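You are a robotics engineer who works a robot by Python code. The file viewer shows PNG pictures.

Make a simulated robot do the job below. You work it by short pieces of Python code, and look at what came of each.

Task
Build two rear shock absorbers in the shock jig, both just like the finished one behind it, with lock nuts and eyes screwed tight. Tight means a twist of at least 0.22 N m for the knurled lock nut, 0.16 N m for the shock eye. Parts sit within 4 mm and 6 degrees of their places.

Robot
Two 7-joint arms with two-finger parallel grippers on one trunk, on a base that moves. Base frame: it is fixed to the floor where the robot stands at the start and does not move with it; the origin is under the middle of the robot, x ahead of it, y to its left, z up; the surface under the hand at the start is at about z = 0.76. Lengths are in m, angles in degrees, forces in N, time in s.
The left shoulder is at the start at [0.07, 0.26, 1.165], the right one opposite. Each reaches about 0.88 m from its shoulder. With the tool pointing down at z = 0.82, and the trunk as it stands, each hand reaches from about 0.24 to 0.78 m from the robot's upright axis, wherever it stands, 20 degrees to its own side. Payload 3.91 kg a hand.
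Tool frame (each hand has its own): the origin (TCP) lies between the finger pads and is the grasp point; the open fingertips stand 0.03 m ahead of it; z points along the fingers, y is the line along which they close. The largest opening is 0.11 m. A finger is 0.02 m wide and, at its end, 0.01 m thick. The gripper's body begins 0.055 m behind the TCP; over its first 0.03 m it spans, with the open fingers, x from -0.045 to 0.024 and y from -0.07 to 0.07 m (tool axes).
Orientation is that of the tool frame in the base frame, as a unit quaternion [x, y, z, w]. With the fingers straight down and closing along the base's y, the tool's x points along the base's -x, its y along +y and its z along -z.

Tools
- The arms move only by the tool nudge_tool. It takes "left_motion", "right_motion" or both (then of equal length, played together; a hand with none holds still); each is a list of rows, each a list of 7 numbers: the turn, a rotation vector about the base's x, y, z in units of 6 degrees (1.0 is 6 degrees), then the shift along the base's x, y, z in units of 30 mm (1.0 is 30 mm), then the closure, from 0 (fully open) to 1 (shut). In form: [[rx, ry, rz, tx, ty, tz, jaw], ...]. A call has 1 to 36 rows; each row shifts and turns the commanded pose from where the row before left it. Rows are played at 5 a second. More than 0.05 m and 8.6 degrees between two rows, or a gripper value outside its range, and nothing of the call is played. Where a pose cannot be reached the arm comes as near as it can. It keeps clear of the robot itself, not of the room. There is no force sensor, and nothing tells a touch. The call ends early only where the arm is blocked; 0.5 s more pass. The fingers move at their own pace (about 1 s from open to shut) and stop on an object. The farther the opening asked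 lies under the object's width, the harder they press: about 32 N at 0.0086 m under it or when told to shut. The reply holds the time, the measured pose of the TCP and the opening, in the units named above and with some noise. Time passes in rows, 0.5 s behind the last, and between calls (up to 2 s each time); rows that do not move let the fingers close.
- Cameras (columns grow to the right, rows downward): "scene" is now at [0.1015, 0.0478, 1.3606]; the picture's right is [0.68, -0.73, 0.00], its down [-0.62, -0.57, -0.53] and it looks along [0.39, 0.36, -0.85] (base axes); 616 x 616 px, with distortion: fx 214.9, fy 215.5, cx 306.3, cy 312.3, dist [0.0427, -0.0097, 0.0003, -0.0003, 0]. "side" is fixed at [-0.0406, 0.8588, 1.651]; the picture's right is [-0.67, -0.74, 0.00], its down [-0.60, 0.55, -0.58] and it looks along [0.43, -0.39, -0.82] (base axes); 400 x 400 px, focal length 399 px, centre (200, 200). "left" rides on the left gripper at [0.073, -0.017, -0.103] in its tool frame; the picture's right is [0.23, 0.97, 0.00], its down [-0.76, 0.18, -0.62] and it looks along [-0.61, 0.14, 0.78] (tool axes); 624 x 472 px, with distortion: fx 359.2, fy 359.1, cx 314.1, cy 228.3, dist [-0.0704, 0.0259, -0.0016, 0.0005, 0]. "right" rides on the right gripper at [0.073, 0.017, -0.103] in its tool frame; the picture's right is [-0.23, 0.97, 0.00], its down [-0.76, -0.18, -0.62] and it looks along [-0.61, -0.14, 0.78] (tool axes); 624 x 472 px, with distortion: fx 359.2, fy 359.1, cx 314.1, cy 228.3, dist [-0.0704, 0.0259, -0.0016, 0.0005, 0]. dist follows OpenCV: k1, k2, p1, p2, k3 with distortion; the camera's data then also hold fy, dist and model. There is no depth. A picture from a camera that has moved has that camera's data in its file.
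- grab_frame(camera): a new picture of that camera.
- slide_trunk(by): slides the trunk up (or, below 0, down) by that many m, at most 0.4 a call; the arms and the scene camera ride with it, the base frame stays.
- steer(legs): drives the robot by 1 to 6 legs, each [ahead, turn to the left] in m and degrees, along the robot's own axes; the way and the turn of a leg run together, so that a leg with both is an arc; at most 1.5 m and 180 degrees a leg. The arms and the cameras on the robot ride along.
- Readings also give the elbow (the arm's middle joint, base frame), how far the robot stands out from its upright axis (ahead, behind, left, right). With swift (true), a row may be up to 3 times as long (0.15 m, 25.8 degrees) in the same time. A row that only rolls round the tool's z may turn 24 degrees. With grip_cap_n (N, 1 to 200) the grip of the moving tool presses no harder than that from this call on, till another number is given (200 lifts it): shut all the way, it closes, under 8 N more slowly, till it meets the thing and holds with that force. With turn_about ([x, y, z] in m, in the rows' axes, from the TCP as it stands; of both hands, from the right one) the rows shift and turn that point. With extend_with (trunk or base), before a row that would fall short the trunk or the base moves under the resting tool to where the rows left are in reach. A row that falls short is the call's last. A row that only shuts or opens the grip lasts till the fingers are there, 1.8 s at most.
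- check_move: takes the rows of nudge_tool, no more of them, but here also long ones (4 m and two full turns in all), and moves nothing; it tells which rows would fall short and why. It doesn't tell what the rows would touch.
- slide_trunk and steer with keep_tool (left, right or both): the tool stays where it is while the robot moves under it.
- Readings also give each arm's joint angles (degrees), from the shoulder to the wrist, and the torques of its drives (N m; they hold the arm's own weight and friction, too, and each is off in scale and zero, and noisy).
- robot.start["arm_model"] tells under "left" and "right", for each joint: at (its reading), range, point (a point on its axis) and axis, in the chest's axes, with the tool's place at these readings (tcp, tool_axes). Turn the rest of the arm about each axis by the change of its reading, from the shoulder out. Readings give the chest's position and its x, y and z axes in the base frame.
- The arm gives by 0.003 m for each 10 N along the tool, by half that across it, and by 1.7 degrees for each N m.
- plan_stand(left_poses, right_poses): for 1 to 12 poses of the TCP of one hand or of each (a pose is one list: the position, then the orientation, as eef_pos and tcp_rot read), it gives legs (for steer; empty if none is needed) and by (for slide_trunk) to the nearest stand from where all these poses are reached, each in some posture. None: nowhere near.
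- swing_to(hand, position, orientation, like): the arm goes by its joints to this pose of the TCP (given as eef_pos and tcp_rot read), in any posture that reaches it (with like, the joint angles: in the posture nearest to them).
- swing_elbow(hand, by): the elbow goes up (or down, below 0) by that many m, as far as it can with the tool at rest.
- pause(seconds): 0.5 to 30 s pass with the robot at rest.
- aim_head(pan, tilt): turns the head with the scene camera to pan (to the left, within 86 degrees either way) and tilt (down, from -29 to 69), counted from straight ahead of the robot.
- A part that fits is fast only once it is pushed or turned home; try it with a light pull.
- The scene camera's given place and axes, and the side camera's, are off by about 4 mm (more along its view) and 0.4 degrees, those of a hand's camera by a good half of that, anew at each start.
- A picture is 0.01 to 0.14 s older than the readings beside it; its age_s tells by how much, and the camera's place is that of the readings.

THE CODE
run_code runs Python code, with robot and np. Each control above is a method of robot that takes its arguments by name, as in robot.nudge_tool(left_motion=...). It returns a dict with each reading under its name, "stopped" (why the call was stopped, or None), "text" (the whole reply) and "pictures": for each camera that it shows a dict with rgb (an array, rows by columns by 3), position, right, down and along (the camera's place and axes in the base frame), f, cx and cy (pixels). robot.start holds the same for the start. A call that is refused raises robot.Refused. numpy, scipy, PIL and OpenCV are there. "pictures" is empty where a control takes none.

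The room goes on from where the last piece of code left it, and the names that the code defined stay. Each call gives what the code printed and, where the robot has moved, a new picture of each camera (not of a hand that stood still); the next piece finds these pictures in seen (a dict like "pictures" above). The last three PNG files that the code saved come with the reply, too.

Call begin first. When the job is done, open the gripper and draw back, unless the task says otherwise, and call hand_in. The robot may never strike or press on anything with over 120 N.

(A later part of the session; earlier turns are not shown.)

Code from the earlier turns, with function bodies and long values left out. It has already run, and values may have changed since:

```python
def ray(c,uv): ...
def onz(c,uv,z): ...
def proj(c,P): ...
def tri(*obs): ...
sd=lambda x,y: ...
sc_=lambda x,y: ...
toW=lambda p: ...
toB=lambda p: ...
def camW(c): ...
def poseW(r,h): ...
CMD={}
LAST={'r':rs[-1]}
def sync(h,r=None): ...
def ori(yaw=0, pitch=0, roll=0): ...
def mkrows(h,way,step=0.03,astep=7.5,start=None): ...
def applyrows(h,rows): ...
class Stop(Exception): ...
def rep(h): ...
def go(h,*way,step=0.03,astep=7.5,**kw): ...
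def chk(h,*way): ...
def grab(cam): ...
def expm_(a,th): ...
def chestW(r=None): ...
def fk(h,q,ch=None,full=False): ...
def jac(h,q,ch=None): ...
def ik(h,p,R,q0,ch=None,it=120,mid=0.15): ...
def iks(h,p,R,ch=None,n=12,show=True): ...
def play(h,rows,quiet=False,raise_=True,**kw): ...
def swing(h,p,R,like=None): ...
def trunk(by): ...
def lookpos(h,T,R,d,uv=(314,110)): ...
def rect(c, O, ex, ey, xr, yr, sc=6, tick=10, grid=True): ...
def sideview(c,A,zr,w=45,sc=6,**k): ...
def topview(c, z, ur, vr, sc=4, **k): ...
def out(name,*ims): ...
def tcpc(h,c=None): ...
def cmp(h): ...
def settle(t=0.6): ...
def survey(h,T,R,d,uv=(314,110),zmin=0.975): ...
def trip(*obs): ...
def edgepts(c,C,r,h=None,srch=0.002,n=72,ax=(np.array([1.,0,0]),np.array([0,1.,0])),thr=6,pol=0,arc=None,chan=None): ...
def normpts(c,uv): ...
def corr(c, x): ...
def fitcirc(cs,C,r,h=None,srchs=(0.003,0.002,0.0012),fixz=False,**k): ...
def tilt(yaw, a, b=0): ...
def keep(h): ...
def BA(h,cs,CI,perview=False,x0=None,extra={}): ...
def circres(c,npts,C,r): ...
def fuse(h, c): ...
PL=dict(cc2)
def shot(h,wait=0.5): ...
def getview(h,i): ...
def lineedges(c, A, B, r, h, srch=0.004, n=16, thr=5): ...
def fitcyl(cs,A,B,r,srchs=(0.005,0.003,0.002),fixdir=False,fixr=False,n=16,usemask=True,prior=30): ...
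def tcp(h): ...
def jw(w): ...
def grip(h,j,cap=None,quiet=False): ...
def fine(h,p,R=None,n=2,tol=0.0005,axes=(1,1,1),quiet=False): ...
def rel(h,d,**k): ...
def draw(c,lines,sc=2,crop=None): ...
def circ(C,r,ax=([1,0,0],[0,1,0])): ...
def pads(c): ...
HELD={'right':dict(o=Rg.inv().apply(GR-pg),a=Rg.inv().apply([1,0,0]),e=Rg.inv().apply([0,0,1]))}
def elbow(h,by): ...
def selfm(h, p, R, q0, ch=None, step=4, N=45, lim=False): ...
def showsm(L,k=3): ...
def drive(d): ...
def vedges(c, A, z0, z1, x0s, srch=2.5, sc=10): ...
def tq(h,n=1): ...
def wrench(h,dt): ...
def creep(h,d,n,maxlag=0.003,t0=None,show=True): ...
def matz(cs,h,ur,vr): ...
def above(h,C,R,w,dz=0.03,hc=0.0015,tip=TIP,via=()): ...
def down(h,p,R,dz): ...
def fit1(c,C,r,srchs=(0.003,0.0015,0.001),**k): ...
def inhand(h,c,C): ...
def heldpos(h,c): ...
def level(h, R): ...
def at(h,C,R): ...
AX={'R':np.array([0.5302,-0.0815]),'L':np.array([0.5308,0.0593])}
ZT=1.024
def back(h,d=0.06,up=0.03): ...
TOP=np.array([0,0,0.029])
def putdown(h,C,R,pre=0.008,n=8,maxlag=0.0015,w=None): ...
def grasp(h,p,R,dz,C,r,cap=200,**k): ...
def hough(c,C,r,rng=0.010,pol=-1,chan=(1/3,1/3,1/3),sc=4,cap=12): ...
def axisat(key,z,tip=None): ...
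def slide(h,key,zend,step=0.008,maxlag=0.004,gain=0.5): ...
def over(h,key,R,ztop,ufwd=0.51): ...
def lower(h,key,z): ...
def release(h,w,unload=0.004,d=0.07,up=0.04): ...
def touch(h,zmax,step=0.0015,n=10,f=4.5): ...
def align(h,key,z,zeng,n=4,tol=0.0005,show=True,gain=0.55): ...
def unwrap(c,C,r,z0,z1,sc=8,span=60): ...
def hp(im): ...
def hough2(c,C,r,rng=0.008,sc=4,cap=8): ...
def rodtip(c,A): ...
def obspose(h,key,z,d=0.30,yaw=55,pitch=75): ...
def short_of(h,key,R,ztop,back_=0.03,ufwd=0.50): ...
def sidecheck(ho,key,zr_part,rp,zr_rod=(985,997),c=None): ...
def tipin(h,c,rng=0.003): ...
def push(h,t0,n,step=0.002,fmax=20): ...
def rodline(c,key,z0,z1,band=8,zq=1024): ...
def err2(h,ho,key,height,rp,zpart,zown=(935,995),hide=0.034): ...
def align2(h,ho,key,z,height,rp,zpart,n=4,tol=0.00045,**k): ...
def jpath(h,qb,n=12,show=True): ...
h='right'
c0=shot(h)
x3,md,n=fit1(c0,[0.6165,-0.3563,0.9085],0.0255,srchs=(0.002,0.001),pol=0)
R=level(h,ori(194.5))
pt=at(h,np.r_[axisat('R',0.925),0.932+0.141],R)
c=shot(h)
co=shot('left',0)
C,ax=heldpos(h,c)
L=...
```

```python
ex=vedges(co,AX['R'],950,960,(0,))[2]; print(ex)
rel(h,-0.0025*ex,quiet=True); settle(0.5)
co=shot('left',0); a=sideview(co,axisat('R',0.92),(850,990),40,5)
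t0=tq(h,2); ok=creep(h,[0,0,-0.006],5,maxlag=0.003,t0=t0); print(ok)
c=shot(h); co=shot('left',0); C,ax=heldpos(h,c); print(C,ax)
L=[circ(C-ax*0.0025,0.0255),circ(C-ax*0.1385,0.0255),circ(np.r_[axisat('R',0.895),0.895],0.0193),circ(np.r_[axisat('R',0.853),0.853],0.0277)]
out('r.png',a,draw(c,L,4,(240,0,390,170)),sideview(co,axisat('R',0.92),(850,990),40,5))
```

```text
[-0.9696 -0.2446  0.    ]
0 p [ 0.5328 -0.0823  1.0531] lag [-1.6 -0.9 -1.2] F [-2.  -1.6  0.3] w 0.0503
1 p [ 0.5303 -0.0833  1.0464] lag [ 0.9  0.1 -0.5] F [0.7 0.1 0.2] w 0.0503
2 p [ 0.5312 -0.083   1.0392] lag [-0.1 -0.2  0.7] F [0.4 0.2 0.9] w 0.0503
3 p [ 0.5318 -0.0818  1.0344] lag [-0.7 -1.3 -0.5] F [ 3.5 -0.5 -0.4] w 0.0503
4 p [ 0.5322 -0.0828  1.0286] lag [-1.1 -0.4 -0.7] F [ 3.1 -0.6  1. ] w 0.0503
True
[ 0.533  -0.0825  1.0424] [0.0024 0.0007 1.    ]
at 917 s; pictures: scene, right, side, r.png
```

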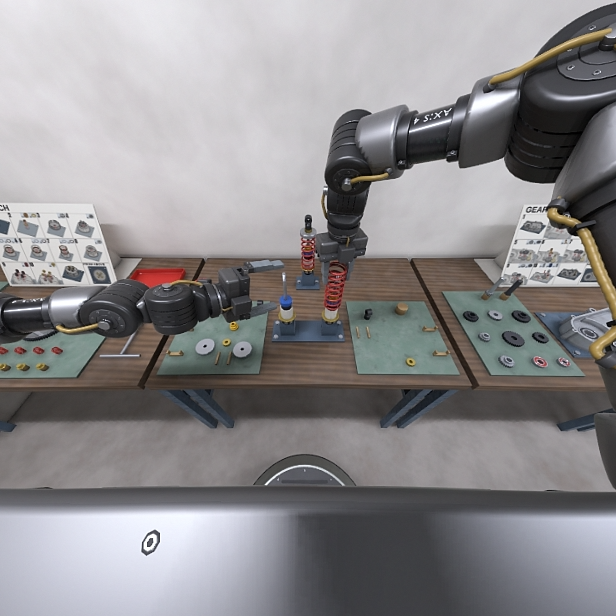

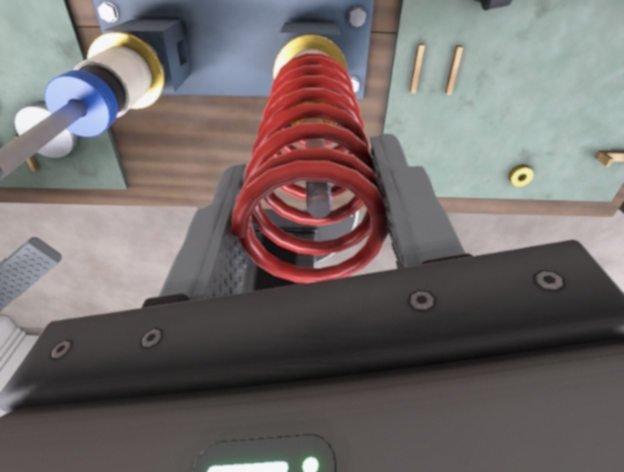

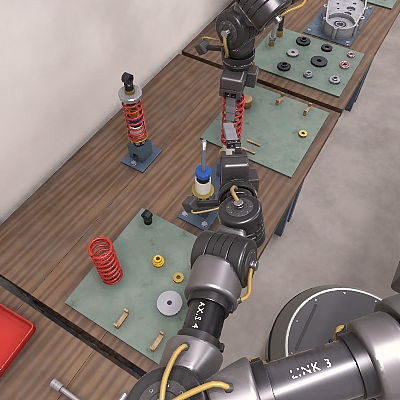

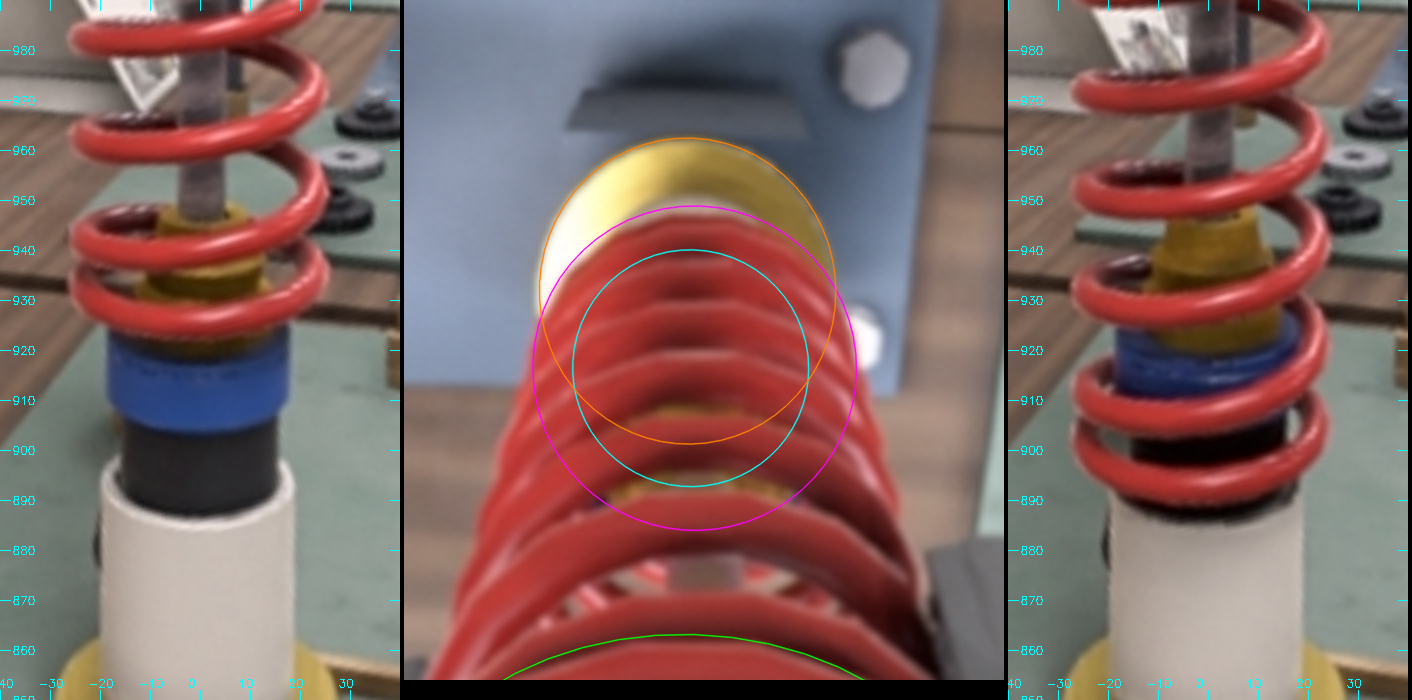

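```python
rel(h,0.0012*ex,quiet=True); settle(0.5)
t0=tq(h,2); ok=creep(h,[0,0,-0.004],4,maxlag=0.003,t0=t0); print(ok)
if ok: ok=creep(h,[0,0,-0.006],4,maxlag=0.003,t0=t0); print(ok)
c=shot(h); co=shot('left',0); C,ax=heldpos(h,c); print(C,ax)
out('r.png',sideview(co,axisat('R',0.92),(830,1050),40,4))
```

```text
0 p [ 0.5314 -0.083   1.0255] lag [ 1. -1. -1.] F [ 0.4  2.5 -0.1] w 0.0503
1 p [ 0.5316 -0.0837  1.0201] lag [ 0.8 -0.3  0.4] F [3.3 3.2 0.8] w 0.0503
2 p [ 0.5307 -0.0835  1.0173] lag [ 1.7 -0.5 -0.8] F [5.9 3.2 0.7] w 0.0503
3 p [ 0.5303 -0.0829  1.0125] lag [ 2.1 -1.1 -0.1] F [1.9 1.  0.5] w 0.0503
True
0 p [ 0.5323 -0.0845  1.0086] lag [-2.   1.6 -2.1] F [ 2.9  1.8 -1.6] w 0.0503
1 p [ 0.5304 -0.0847  1.0017] lag [-0.2  1.8 -1.1] F [4.1 4.2 0.8] w 0.0503
2 p [ 0.5316 -0.0838  0.9956] lag [-1.3  0.9 -1.1] F [-0.4  1.1  0.4] w 0.0503
3 p [ 0.5316 -0.0837  0.9883] lag [-1.3  0.8  0.3] F [-0.   3.5 -0.6] w 0.0503
True
[ 0.5325 -0.0836  1.0021] [ 0.0046 -0.0066  1.    ]
at 924 s; pictures: scene, right, side, r.png
```

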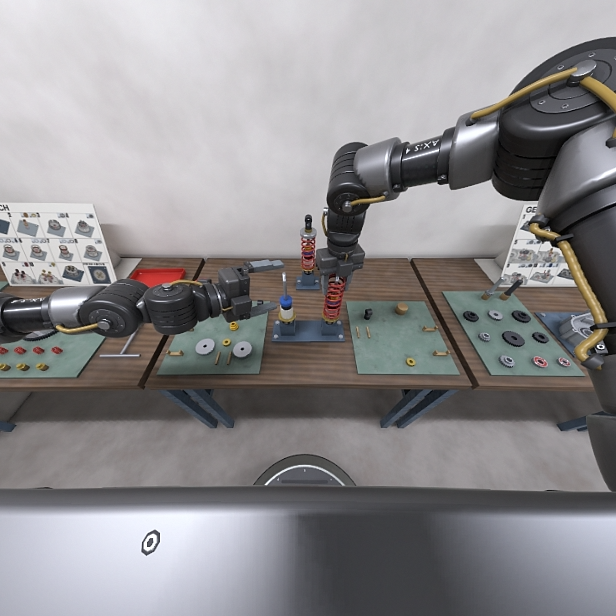

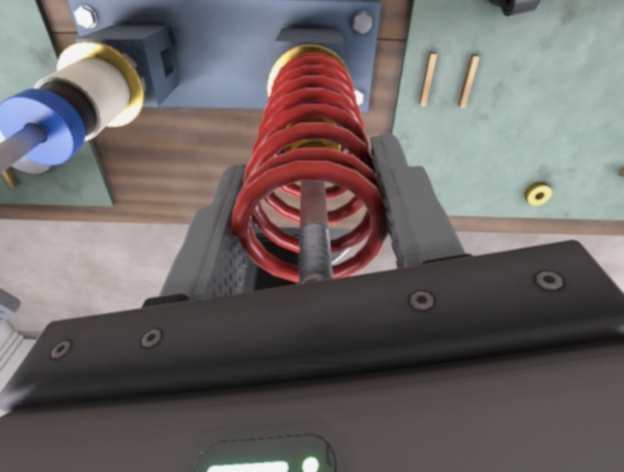

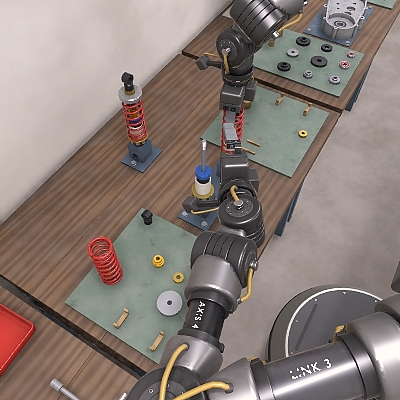

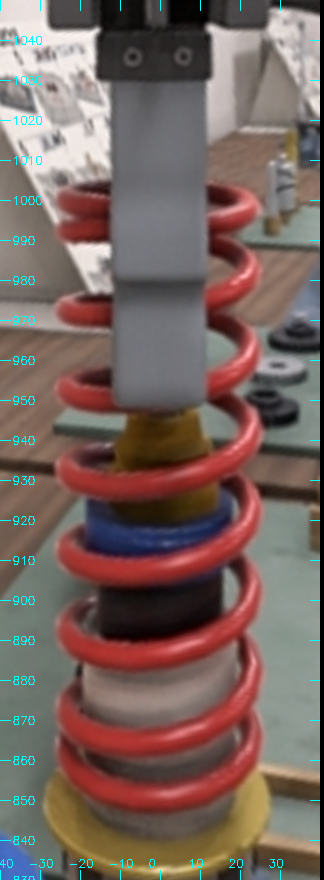

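```python
print(touch(h,0.986,step=0.002,n=7,f=5))
c=shot(h); co=shot('left',0); C,ax=heldpos(h,c); print(C,ax)
out('r.png',sideview(co,axisat('R',0.92),(830,1050),40,4))
```

```text
[ 0.5317 -0.0842  0.9869] -0.7 [-0.8  0.8  0.5]
[ 0.5309 -0.0847  0.9852] -1.0 [ 2.9 -0.1  1.5]
[ 0.5304 -0.0842  0.984 ] -1.8 [-0.9 -2.1  0.8]
[ 0.5306 -0.0848  0.9829] -2.7 [-2.1 -1.8  3.8]
[ 0.5304 -0.0834  0.9831] -4.9 [ 3.4 -1.5  6.6]
True
[ 0.5313 -0.0835  0.9969] [-0.0039 -0.0077  1.    ]
at 927 s; pictures: scene, right, side, r.png
```

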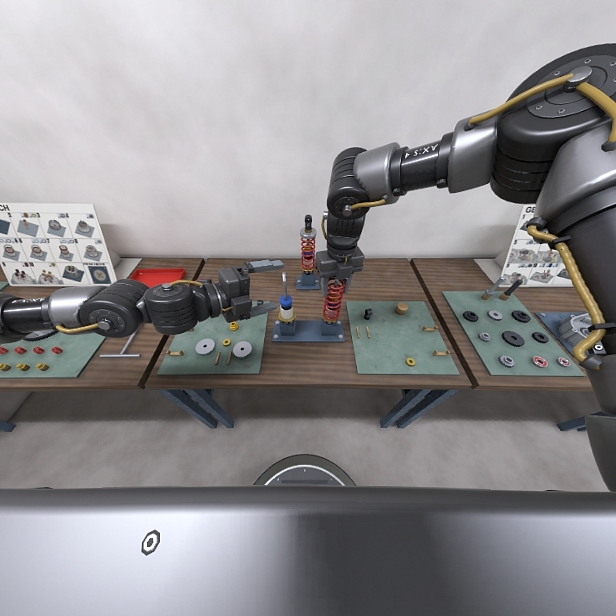

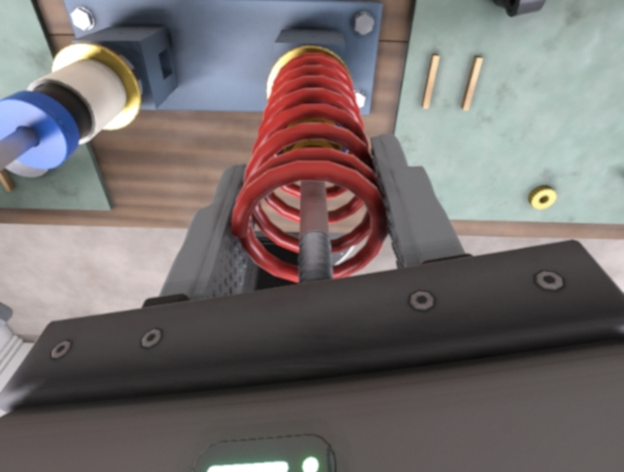

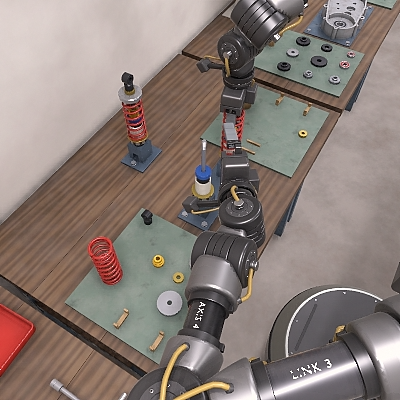

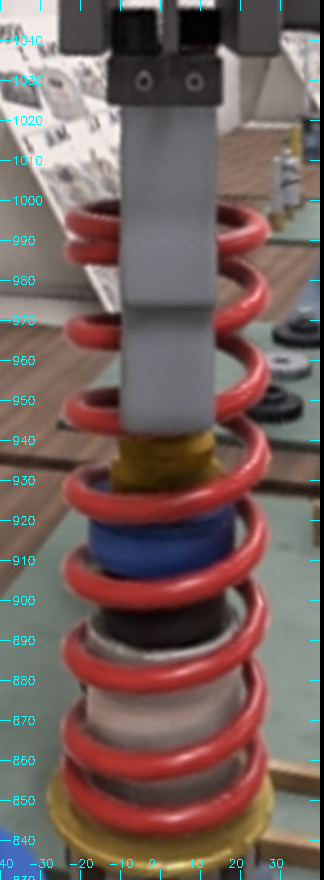

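```python
rel(h,[0,0,0.003],quiet=True); grip(h,jw(0.075)); rel(h,[0,0,0.03],step=0.008,quiet=True); rel(h,[0,0,0.07],step=0.015,quiet=True)
c=shot(h); co=shot('left',0)
out('r.png',sideview(co,axisat('R',0.92),(830,1050),40,4),c['rgb'])
print('qL',LAST['r']['left_joint angles'],'qR',LAST['r']['right_joint angles'])
iks('left',np.array([0.5417,0.2504,1.0]),ori(165.5))
po,Ro=obspose('right','L',0.99); print(po); iks('right',po,Ro)
print(CMD['left'][0], obspose('left','R',0.99)[0])
```

```text
right width 0.0745
qL [76.4, 51.7, -93.6, 133.5, -3.9, -28.9, -10.4] qR [123.3, 3.7, -121.4, 80.8, -67.0, 37.3, -29.4]
   [ 114.   26. -120.   89.  -71.   22.  -43.] margin 13 elbow [0.36 0.4  1.32]
[ 0.4542 -0.0993  1.0297]
   [ 74.  54. -93. 133.  -3. -26. -13.] margin 11 elbow [ 0.26 -0.55  1.12]
   [ 55.  52. -66. 133. -20. -26. -13.] margin 11 elbow [ 0.24 -0.54  1.06]
   [ 36.  40. -32. 133. -47. -26. -13.] margin 11 elbow [ 0.23 -0.49  0.96]
[0.4524 0.0883 1.0413] [0.4549 0.0787 1.0297]
at 932 s; pictures: scene, right, side, r.png
```

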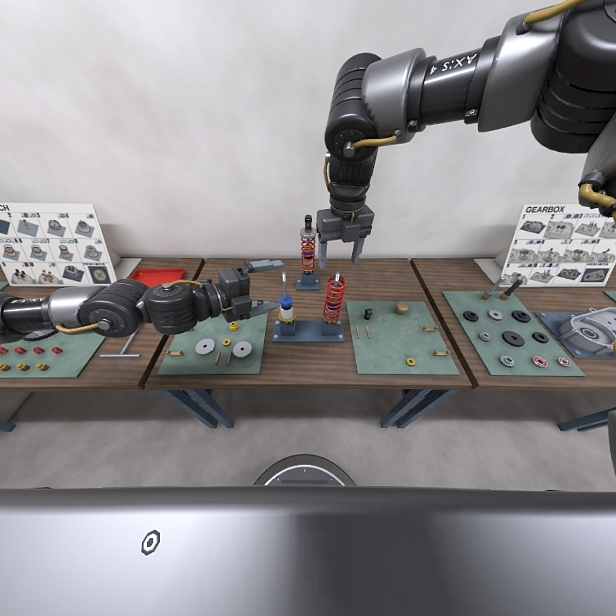

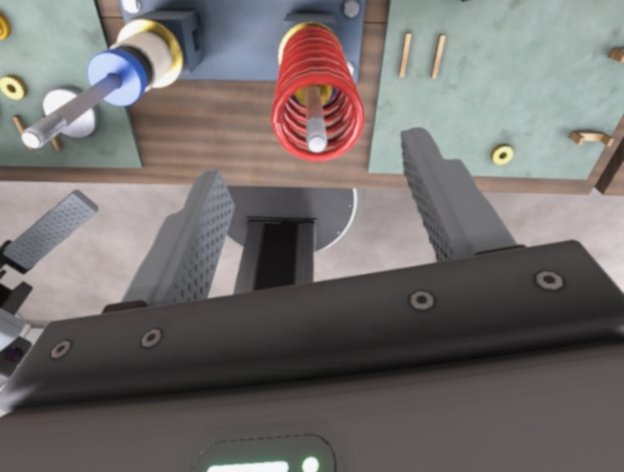

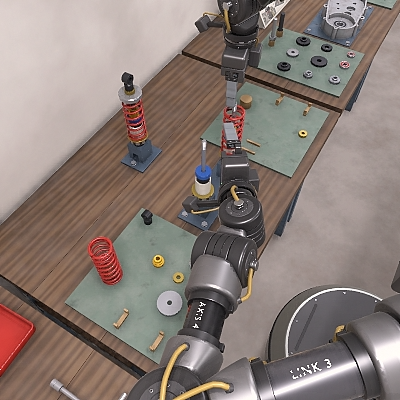

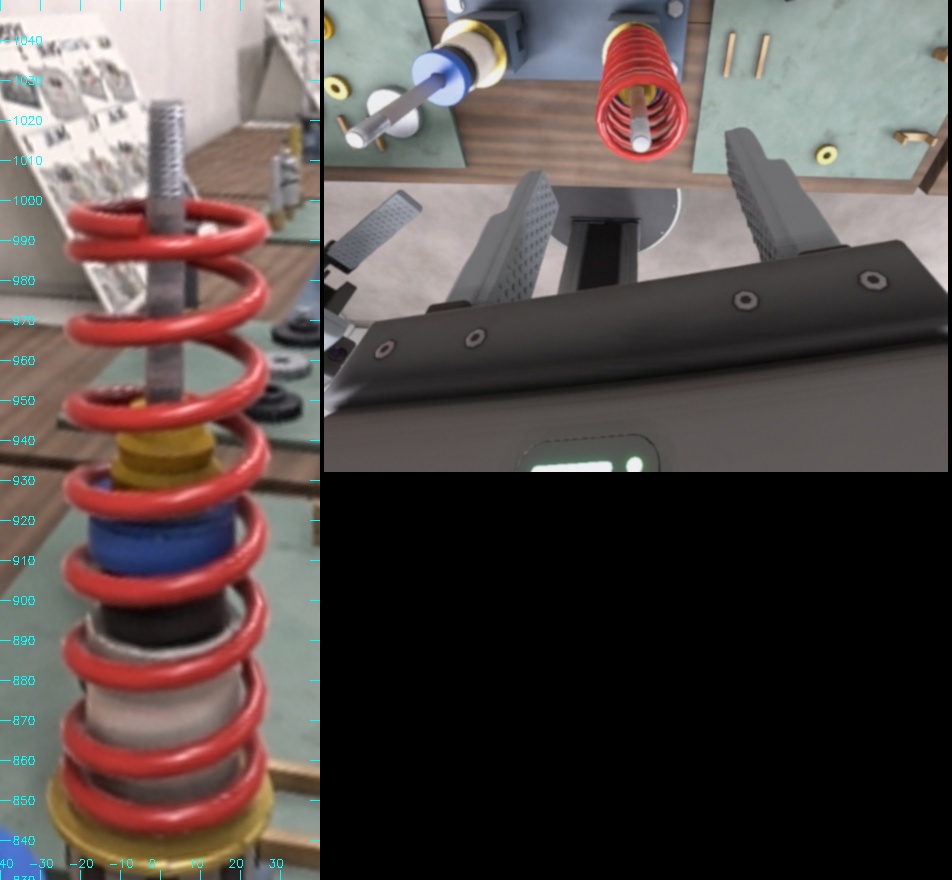

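```python
rel('left',[0.0,0.10,0.02],quiet=True,step=0.02); print(LAST['r']['left_joint angles'])
qb,e,mg=ik('left',np.array([0.5417,0.2504,1.03]),ori(165.5),np.array([114,26,-120,89,-71,22,-43.])); print(qb,e,mg)
W=jpath('left',qb)
qr,e,mg=ik('right',np.array([0.454,-0.20,1.06]),obspose('right','L',0.99)[1],np.array([76,52,-93,133,-3,-28,-10.])); print(qr,e,mg)
```

```text
[78.6, 69.1, -90.9, 133.3, -7.7, -11.0, -8.5]
[ 117.9133   24.9773 -121.6788   88.4409  -71.6244   25.6086  -43.5582] 3.3435663152932987e-16 12.375577839636662
   [0.461  0.1771 1.0404] tips [0.4757 0.153  1.03  ]
   [0.4763 0.1641 1.003 ] tips [0.4871 0.141  0.9872]
   [0.4911 0.1657 0.9757] tips [0.4982 0.1454 0.9547]
   [0.5067 0.1812 0.964 ] tips [0.5109 0.1657 0.9387]
   [0.5227 0.2068 0.9728] tips [0.5248 0.1973 0.9444]
   [0.5363 0.2363 1.0043] tips [0.5369 0.2332 0.9745]
[ 61.6093  69.7387 -69.0322 131.7501 -15.8589  -7.6383  -9.4034] 2.8288384148453157e-16 12.249931002542382
at 933 s; pictures: scene, left, side
```

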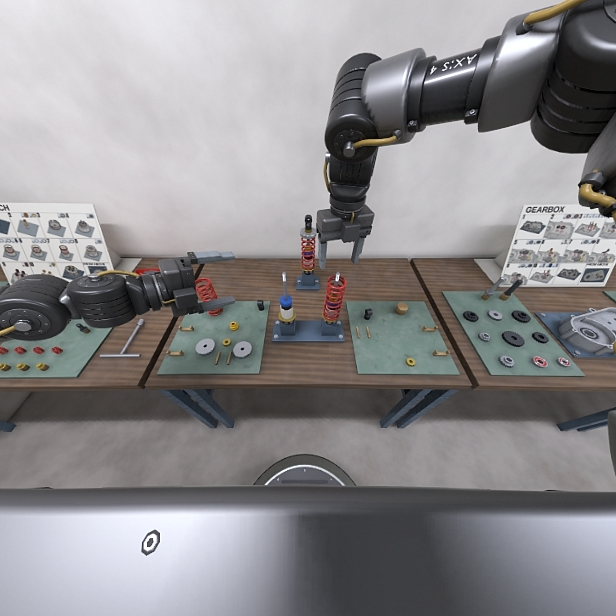

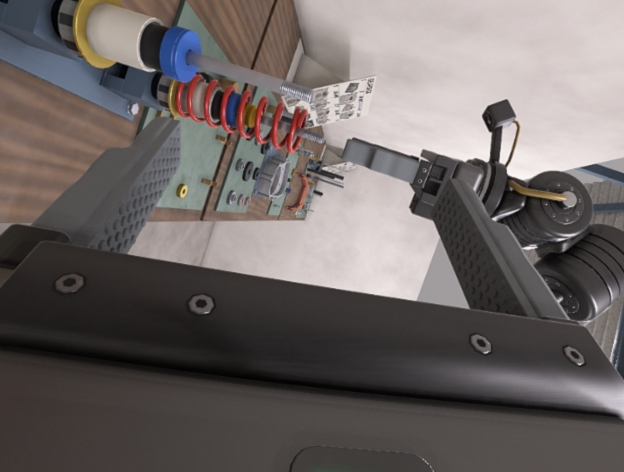

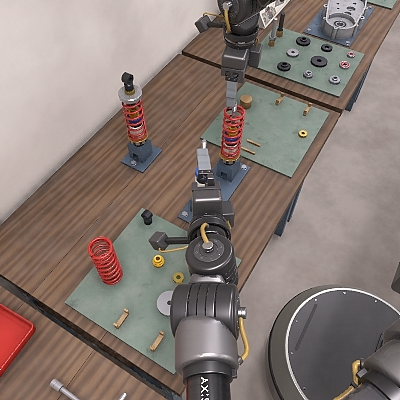

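```python
def bow(W,d):
    n=len(W); return [(p+np.array(d)*np.sin(np.pi*(i+1)/n),R) for i,(p,R) in enumerate(W)]
grip('left',jw(0.045))
go('left',*bow(W,[0,0.04,0.04]),quiet=False)
go('left',([0.5417,0.2504,0.95],ori(165.5)))
# right hand away from the rod, then preview
go('right',([0.54,-0.22,1.09],),step=0.025)
W=jpath('right',qr)
```

```text
left width 0.0448
left p [0.5406 0.2496 1.0307] err mm [-0.3 -0.4  2.3] rot err [ 0.1 -0.  -0.3] w 0.0448 q [117.2, 25.2, -120.2, 87.9, -73.1, 25.0, -43.9]
left p [0.5446 0.2516 0.9508] err mm [2.9 1.2 0.8] rot err [ 0.1  0.3 -0.1] w 0.0448 q [108.7, 25.6, -121.2, 87.4, -68.1, 18.0, -43.5]
right p [ 0.543  -0.2195  1.0928] err mm [3.  0.5 2.8] rot err [0.1 0.2 0.1] w 0.0745 q [127.1, 17.6, -129.2, 85.2, -66.9, 37.2, -41.9]
   [ 0.5317 -0.2001  1.0519] tips [ 0.5311 -0.1966  1.0221]
   [ 0.5096 -0.1613  1.0014] tips [ 0.5087 -0.1504  0.9735]
   [ 0.4892 -0.1343  0.9836] tips [ 0.4898 -0.1166  0.9595]
   [ 0.4757 -0.1281  0.9905] tips [ 0.4796 -0.1054  0.9712]
   [ 0.4672 -0.1451  1.0122] tips [ 0.4759 -0.1201  0.9981]
   [ 0.4575 -0.1801  1.0418] tips [ 0.4716 -0.1554  1.0322]
at 943 s; pictures: scene, right, left, side
```

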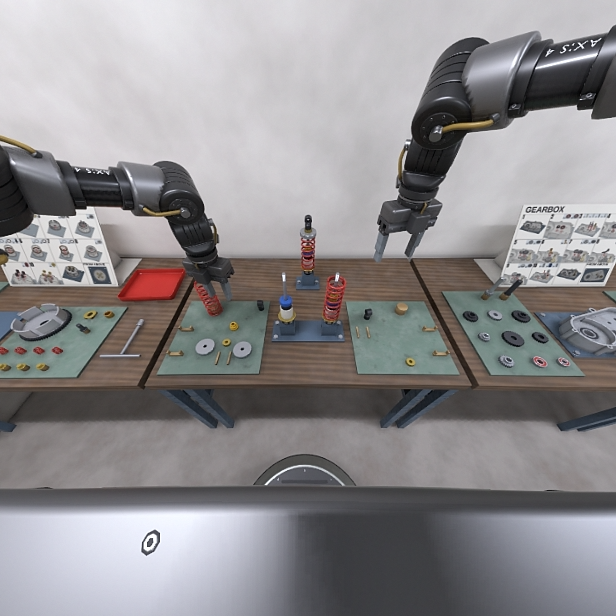

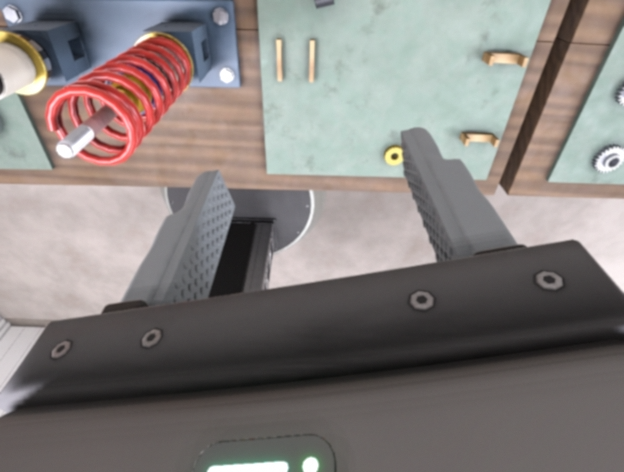

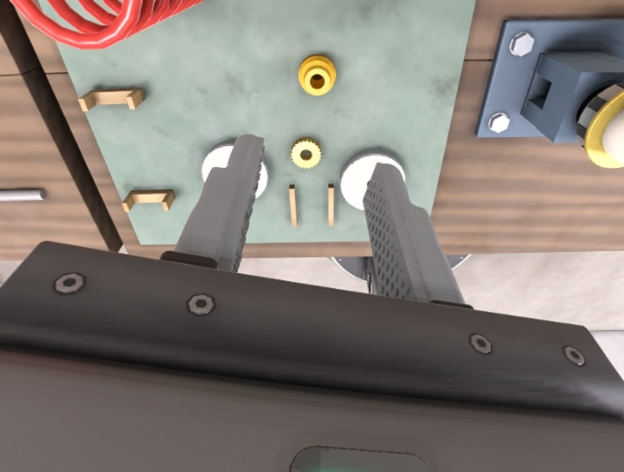

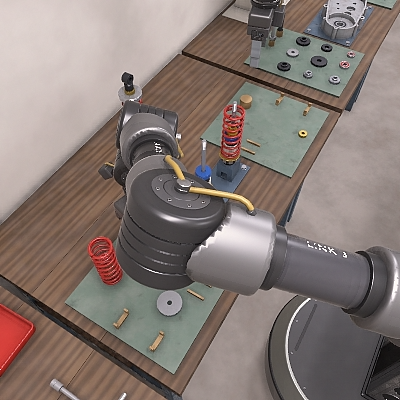

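```python
import linecache
go('right',*bow(W,[0,-0.10,0.05]))
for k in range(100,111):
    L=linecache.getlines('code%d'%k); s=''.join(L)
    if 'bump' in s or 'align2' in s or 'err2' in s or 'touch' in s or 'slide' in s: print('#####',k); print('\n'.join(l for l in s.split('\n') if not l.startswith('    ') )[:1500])
```

```text
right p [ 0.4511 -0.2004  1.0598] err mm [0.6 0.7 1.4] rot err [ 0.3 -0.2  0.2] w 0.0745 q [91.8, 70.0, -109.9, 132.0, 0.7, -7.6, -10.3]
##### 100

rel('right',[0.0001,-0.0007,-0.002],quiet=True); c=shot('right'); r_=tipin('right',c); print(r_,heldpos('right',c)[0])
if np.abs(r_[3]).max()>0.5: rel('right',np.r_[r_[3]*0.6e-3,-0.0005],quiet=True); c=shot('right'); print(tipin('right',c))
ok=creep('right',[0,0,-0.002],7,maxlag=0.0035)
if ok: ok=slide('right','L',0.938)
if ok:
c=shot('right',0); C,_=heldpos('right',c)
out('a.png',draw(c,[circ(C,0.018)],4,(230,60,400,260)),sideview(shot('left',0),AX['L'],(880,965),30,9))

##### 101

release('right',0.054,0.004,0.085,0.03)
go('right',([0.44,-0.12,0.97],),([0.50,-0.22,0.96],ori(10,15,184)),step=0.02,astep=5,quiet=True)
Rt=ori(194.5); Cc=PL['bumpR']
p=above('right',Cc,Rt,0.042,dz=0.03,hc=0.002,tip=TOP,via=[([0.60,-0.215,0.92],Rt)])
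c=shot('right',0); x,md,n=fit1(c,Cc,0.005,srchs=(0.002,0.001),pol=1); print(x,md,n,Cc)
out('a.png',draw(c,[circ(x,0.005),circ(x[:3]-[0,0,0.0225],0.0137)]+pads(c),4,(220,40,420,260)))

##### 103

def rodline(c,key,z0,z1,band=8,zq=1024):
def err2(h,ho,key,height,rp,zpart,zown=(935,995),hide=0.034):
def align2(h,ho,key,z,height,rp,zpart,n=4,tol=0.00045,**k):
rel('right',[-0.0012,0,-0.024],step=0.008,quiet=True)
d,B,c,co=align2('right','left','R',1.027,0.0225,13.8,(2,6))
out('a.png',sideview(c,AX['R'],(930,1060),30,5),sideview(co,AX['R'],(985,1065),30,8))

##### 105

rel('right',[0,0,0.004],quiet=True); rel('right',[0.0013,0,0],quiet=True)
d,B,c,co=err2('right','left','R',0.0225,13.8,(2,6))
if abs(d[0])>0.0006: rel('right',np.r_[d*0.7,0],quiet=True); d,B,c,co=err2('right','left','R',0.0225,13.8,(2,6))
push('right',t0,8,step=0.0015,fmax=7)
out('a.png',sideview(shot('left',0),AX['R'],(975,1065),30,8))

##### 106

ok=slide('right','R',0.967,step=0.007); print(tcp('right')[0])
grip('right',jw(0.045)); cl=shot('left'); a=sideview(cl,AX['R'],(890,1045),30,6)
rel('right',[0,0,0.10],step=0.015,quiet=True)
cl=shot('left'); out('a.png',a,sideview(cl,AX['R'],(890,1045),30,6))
at 948 s; pictures: scene, right, side
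```

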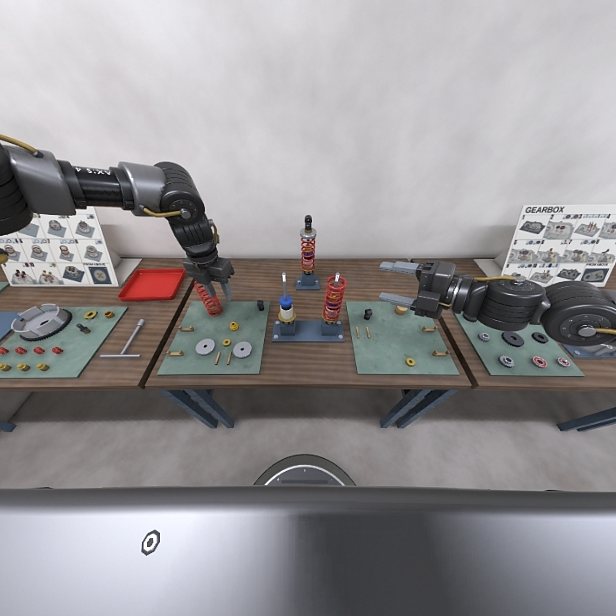

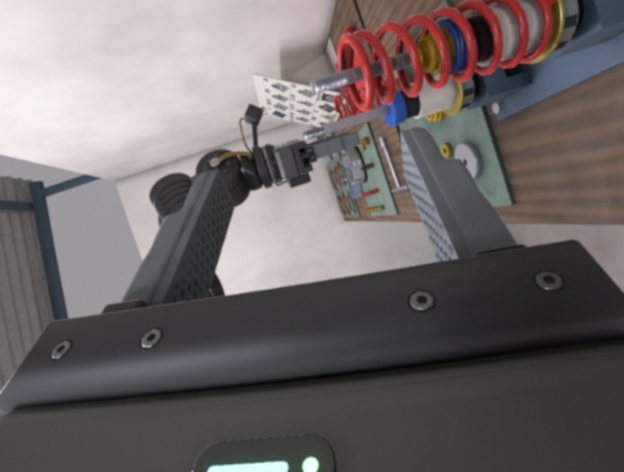

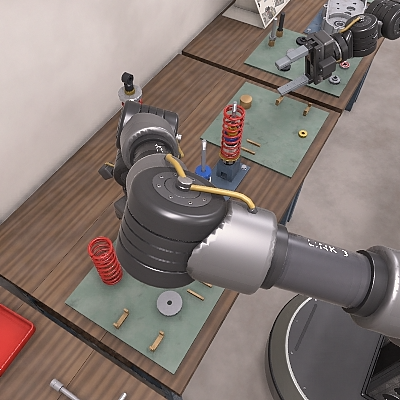

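```python
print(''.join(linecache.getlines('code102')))
po,Ro=obspose('right','L',1.0); print(po)
go('right',(po+[-0.004,-0.008,0.002],Ro,0.0),step=0.02)
h='left'; Rt=ori(174); Cc=PL['bumpL']
p=above(h,Cc,Rt,0.042,dz=0.03,hc=0.002,tip=TOP)
c=shot(h,0); x,md,n=fit1(c,Cc,0.005,srchs=(0.002,0.001),pol=1); print(x,md,n,Cc)
out('a.png',draw(c,[circ(x,0.005),circ(x[:3]-[0,0,0.0225],0.0137)]+pads(c),4,(220,40,420,260)))
```

```text
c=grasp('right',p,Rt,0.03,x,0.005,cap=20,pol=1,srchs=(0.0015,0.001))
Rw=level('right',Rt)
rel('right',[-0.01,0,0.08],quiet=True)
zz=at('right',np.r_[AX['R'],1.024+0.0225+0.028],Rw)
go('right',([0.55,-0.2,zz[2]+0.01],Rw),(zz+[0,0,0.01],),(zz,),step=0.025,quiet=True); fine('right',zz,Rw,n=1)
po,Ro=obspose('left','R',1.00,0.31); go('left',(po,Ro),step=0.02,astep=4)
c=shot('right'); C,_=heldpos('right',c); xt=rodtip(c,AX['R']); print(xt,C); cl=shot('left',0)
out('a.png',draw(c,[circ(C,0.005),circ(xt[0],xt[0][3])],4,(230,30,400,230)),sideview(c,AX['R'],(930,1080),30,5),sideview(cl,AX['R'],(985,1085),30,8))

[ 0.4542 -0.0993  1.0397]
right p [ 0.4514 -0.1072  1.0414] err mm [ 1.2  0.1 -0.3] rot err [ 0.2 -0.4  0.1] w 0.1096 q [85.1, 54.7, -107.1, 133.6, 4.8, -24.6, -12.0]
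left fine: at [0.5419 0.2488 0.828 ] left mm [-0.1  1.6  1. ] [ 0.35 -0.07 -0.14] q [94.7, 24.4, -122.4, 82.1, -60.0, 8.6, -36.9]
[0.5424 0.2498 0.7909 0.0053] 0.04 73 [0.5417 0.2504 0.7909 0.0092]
at 954 s; pictures: scene, right, left, side, a.png
```

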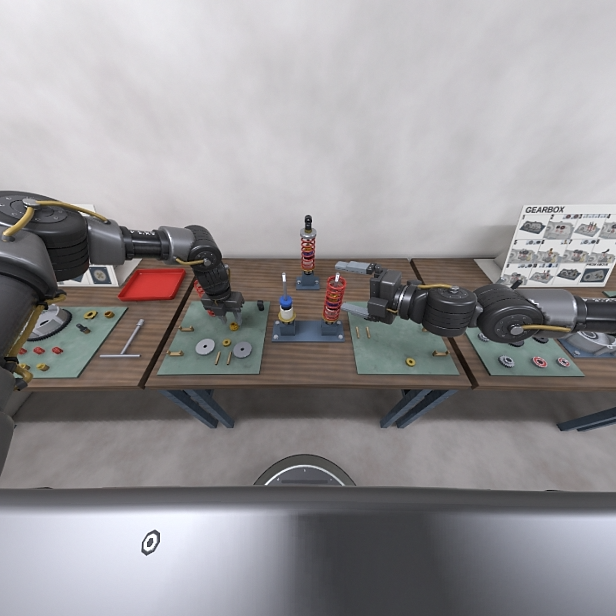

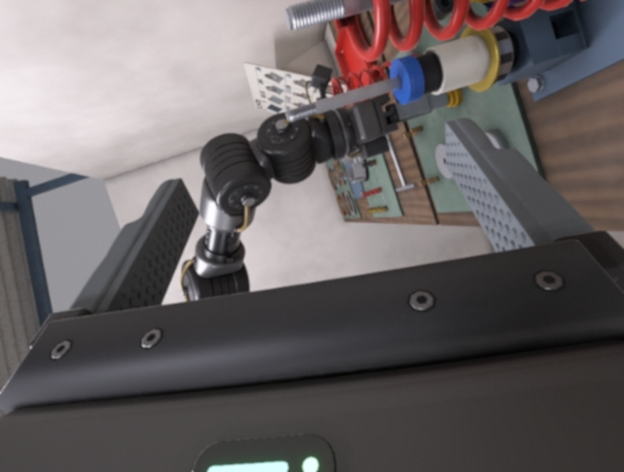

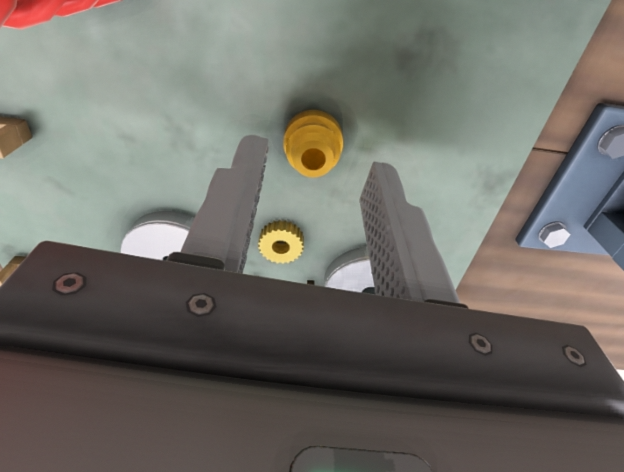

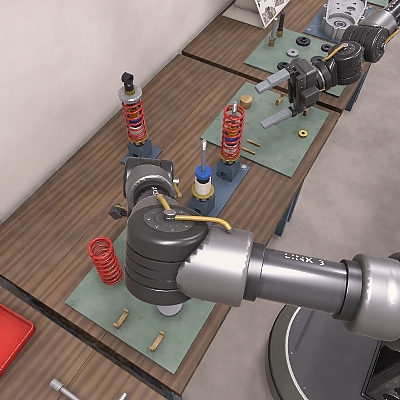

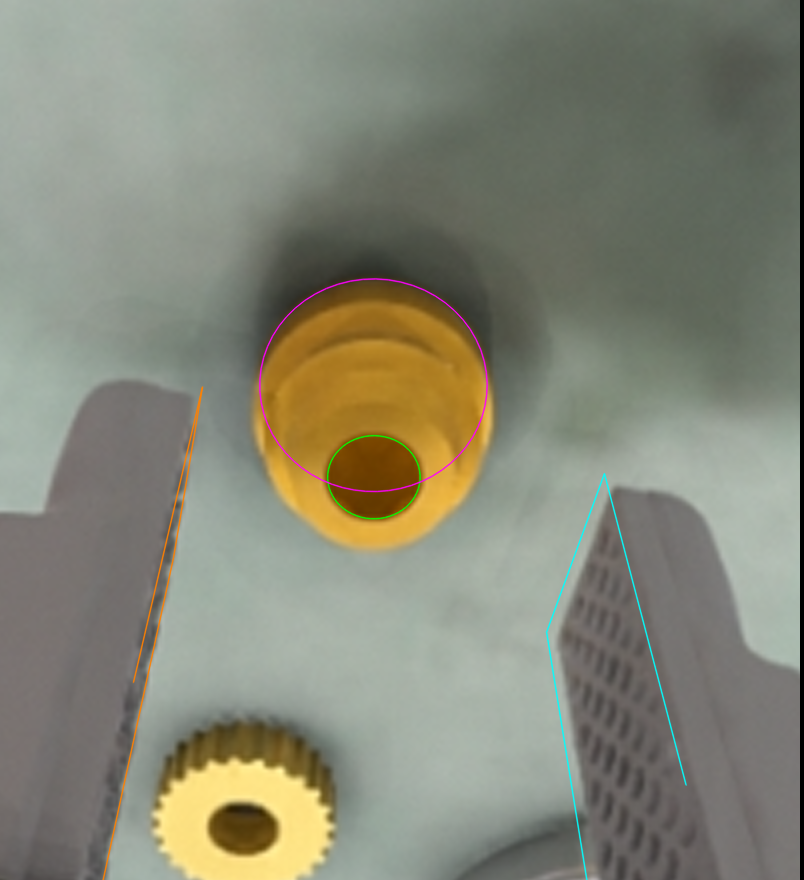

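```python
p=p+np.r_[x[:2]-Cc[:2],0]; fine(h,p+[0,0,0.03],Rt,n=1)
c=grasp(h,p,Rt,0.03,x,0.005,cap=20,pol=1,srchs=(0.0015,0.001))
Rw=level(h,ori(165.5))
rel(h,[-0.01,-0.01,0.08],quiet=True)
zz=at(h,np.r_[AX['L'],1.024+0.0225+0.028],Rw)
go(h,([0.54,0.19,zz[2]+0.01],Rw),(zz+[0,0,0.01],),(zz,),step=0.025,quiet=True); fine(h,zz,Rw,n=1)
c=shot(h); C,_=heldpos(h,c); xt=rodtip(c,AX['L']); print(xt,C); cl=shot('right',0)
out('a.png',draw(c,[circ(C,0.005),circ(xt[0],xt[0][3])],4,(230,30,400,230)),sideview(c,AX['L'],(930,1080),30,5),sideview(cl,AX['L'],(985,1085),30,8))
```

```text
left fine: at [0.542  0.2498 0.8299] left mm [ 0.5  0.  -0.9] [-0.15 -0.07  0.48] q [94.9, 24.0, -122.6, 82.0, -60.3, 8.6, -37.1]
left fine: at [0.5417 0.2499 0.7981] left mm [ 0.7 -0.1  0.9] [ 0.49  0.23 -0.13] q [92.4, 23.1, -125.5, 80.0, -55.7, 7.7, -36.9]
left width 0.0268
part [0.5418 0.2496 0.7909 0.0053] 0.09 73 {'o': array([-0.0006,  0.0003,  0.007 ]), 'a': array([ 0.0055,  0.0061, -1.    ])}
shift after lift mm [-0.02  0.  ] 0.0052774061452138575 0.04 73 0.0268
left fine: at [0.5319 0.0562 1.0819] left mm [-1.5  0.5 -0.4] [-0.02 -0.08  0.12] q [121.8, 1.0, -118.2, 77.6, -69.6, 36.8, -28.8]
(array([0.5355, 0.0559, 1.024 , 0.0041]), 0.22, 57) [0.5313 0.0559 1.0749]
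at 971 s; pictures: scene, left, side, a.png
```

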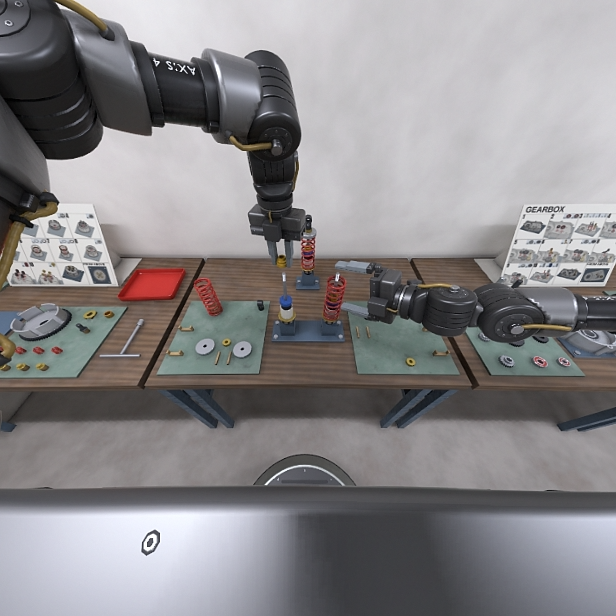

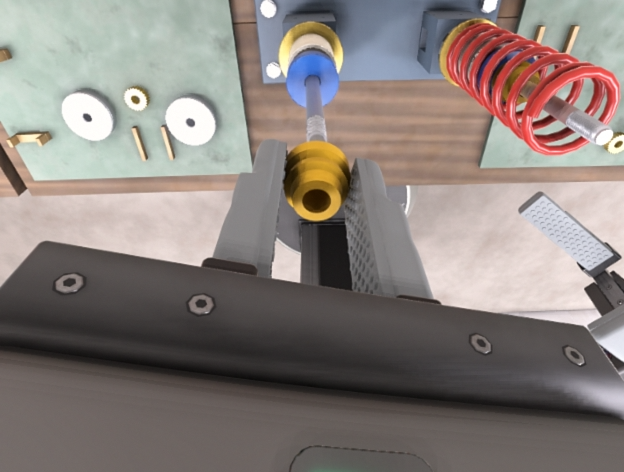

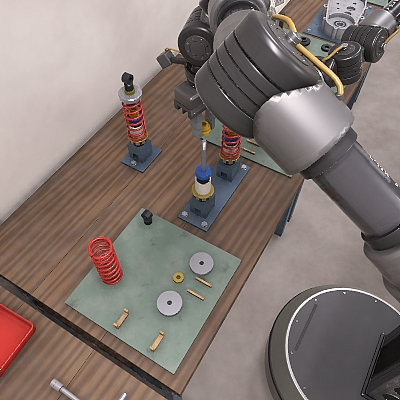

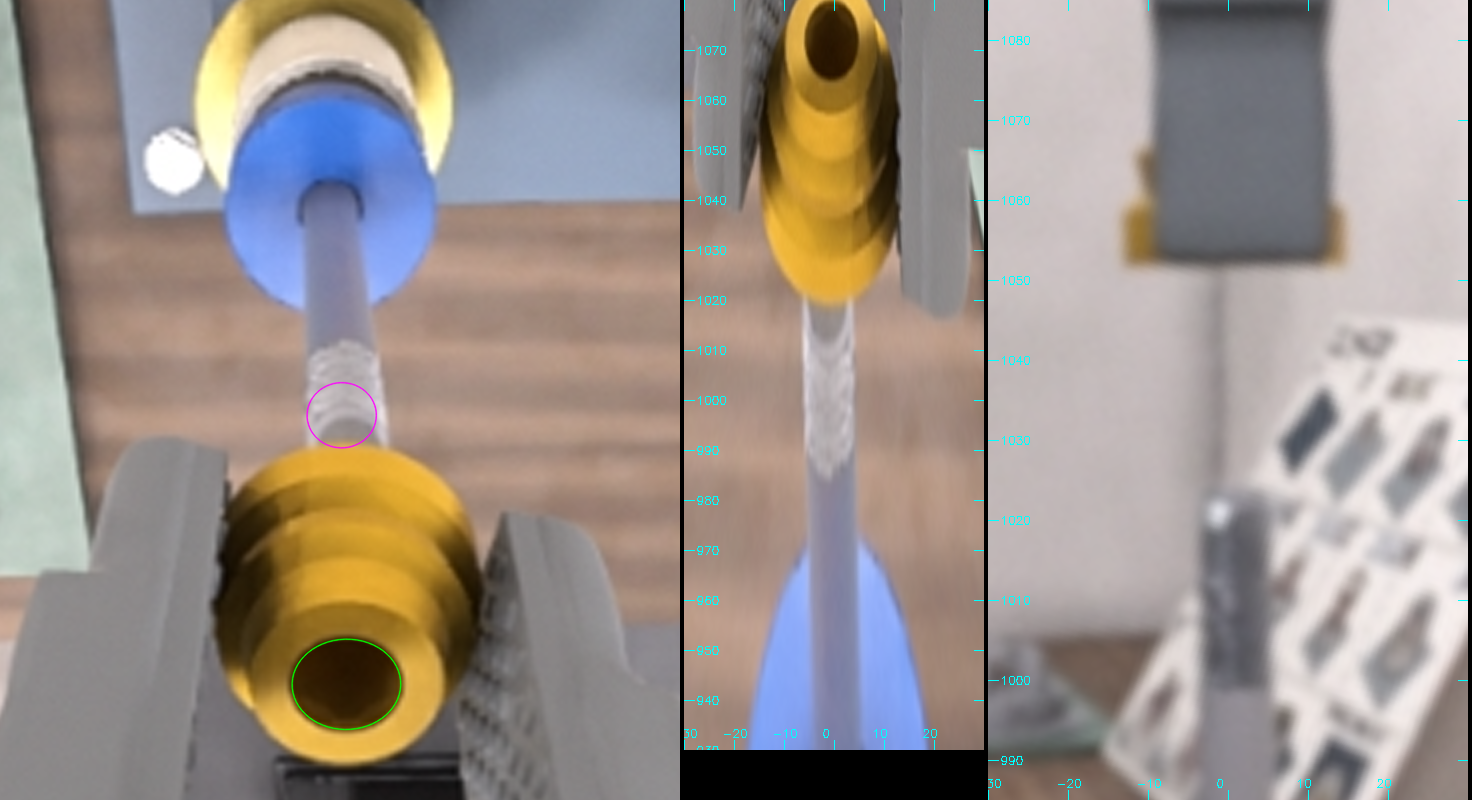

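```python
rel(h,[0,0,-0.024],step=0.008,quiet=True)
d,B,c,co=align2(h,'right','L',1.027,0.0225,13.8,(2,6))
out('a.png',sideview(c,AX['L'],(930,1060),30,5),sideview(co,AX['L'],(985,1065),30,8))
```

```text
bottom [0.5296 0.0555 1.0275] own -0.52 7 0.06 obs 0.93 [-3.4  5.1] [-13.78  13.62] -> e mm [ 0.82 -0.53]
bottom [0.5309 0.0549 1.0269] own -0.16 7 0.06 obs -0.19 [-3.3  5.1] [-12.56  14.74] -> e mm [-0.24 -0.15]
at 974 s; pictures: scene, left, side, a.png
```

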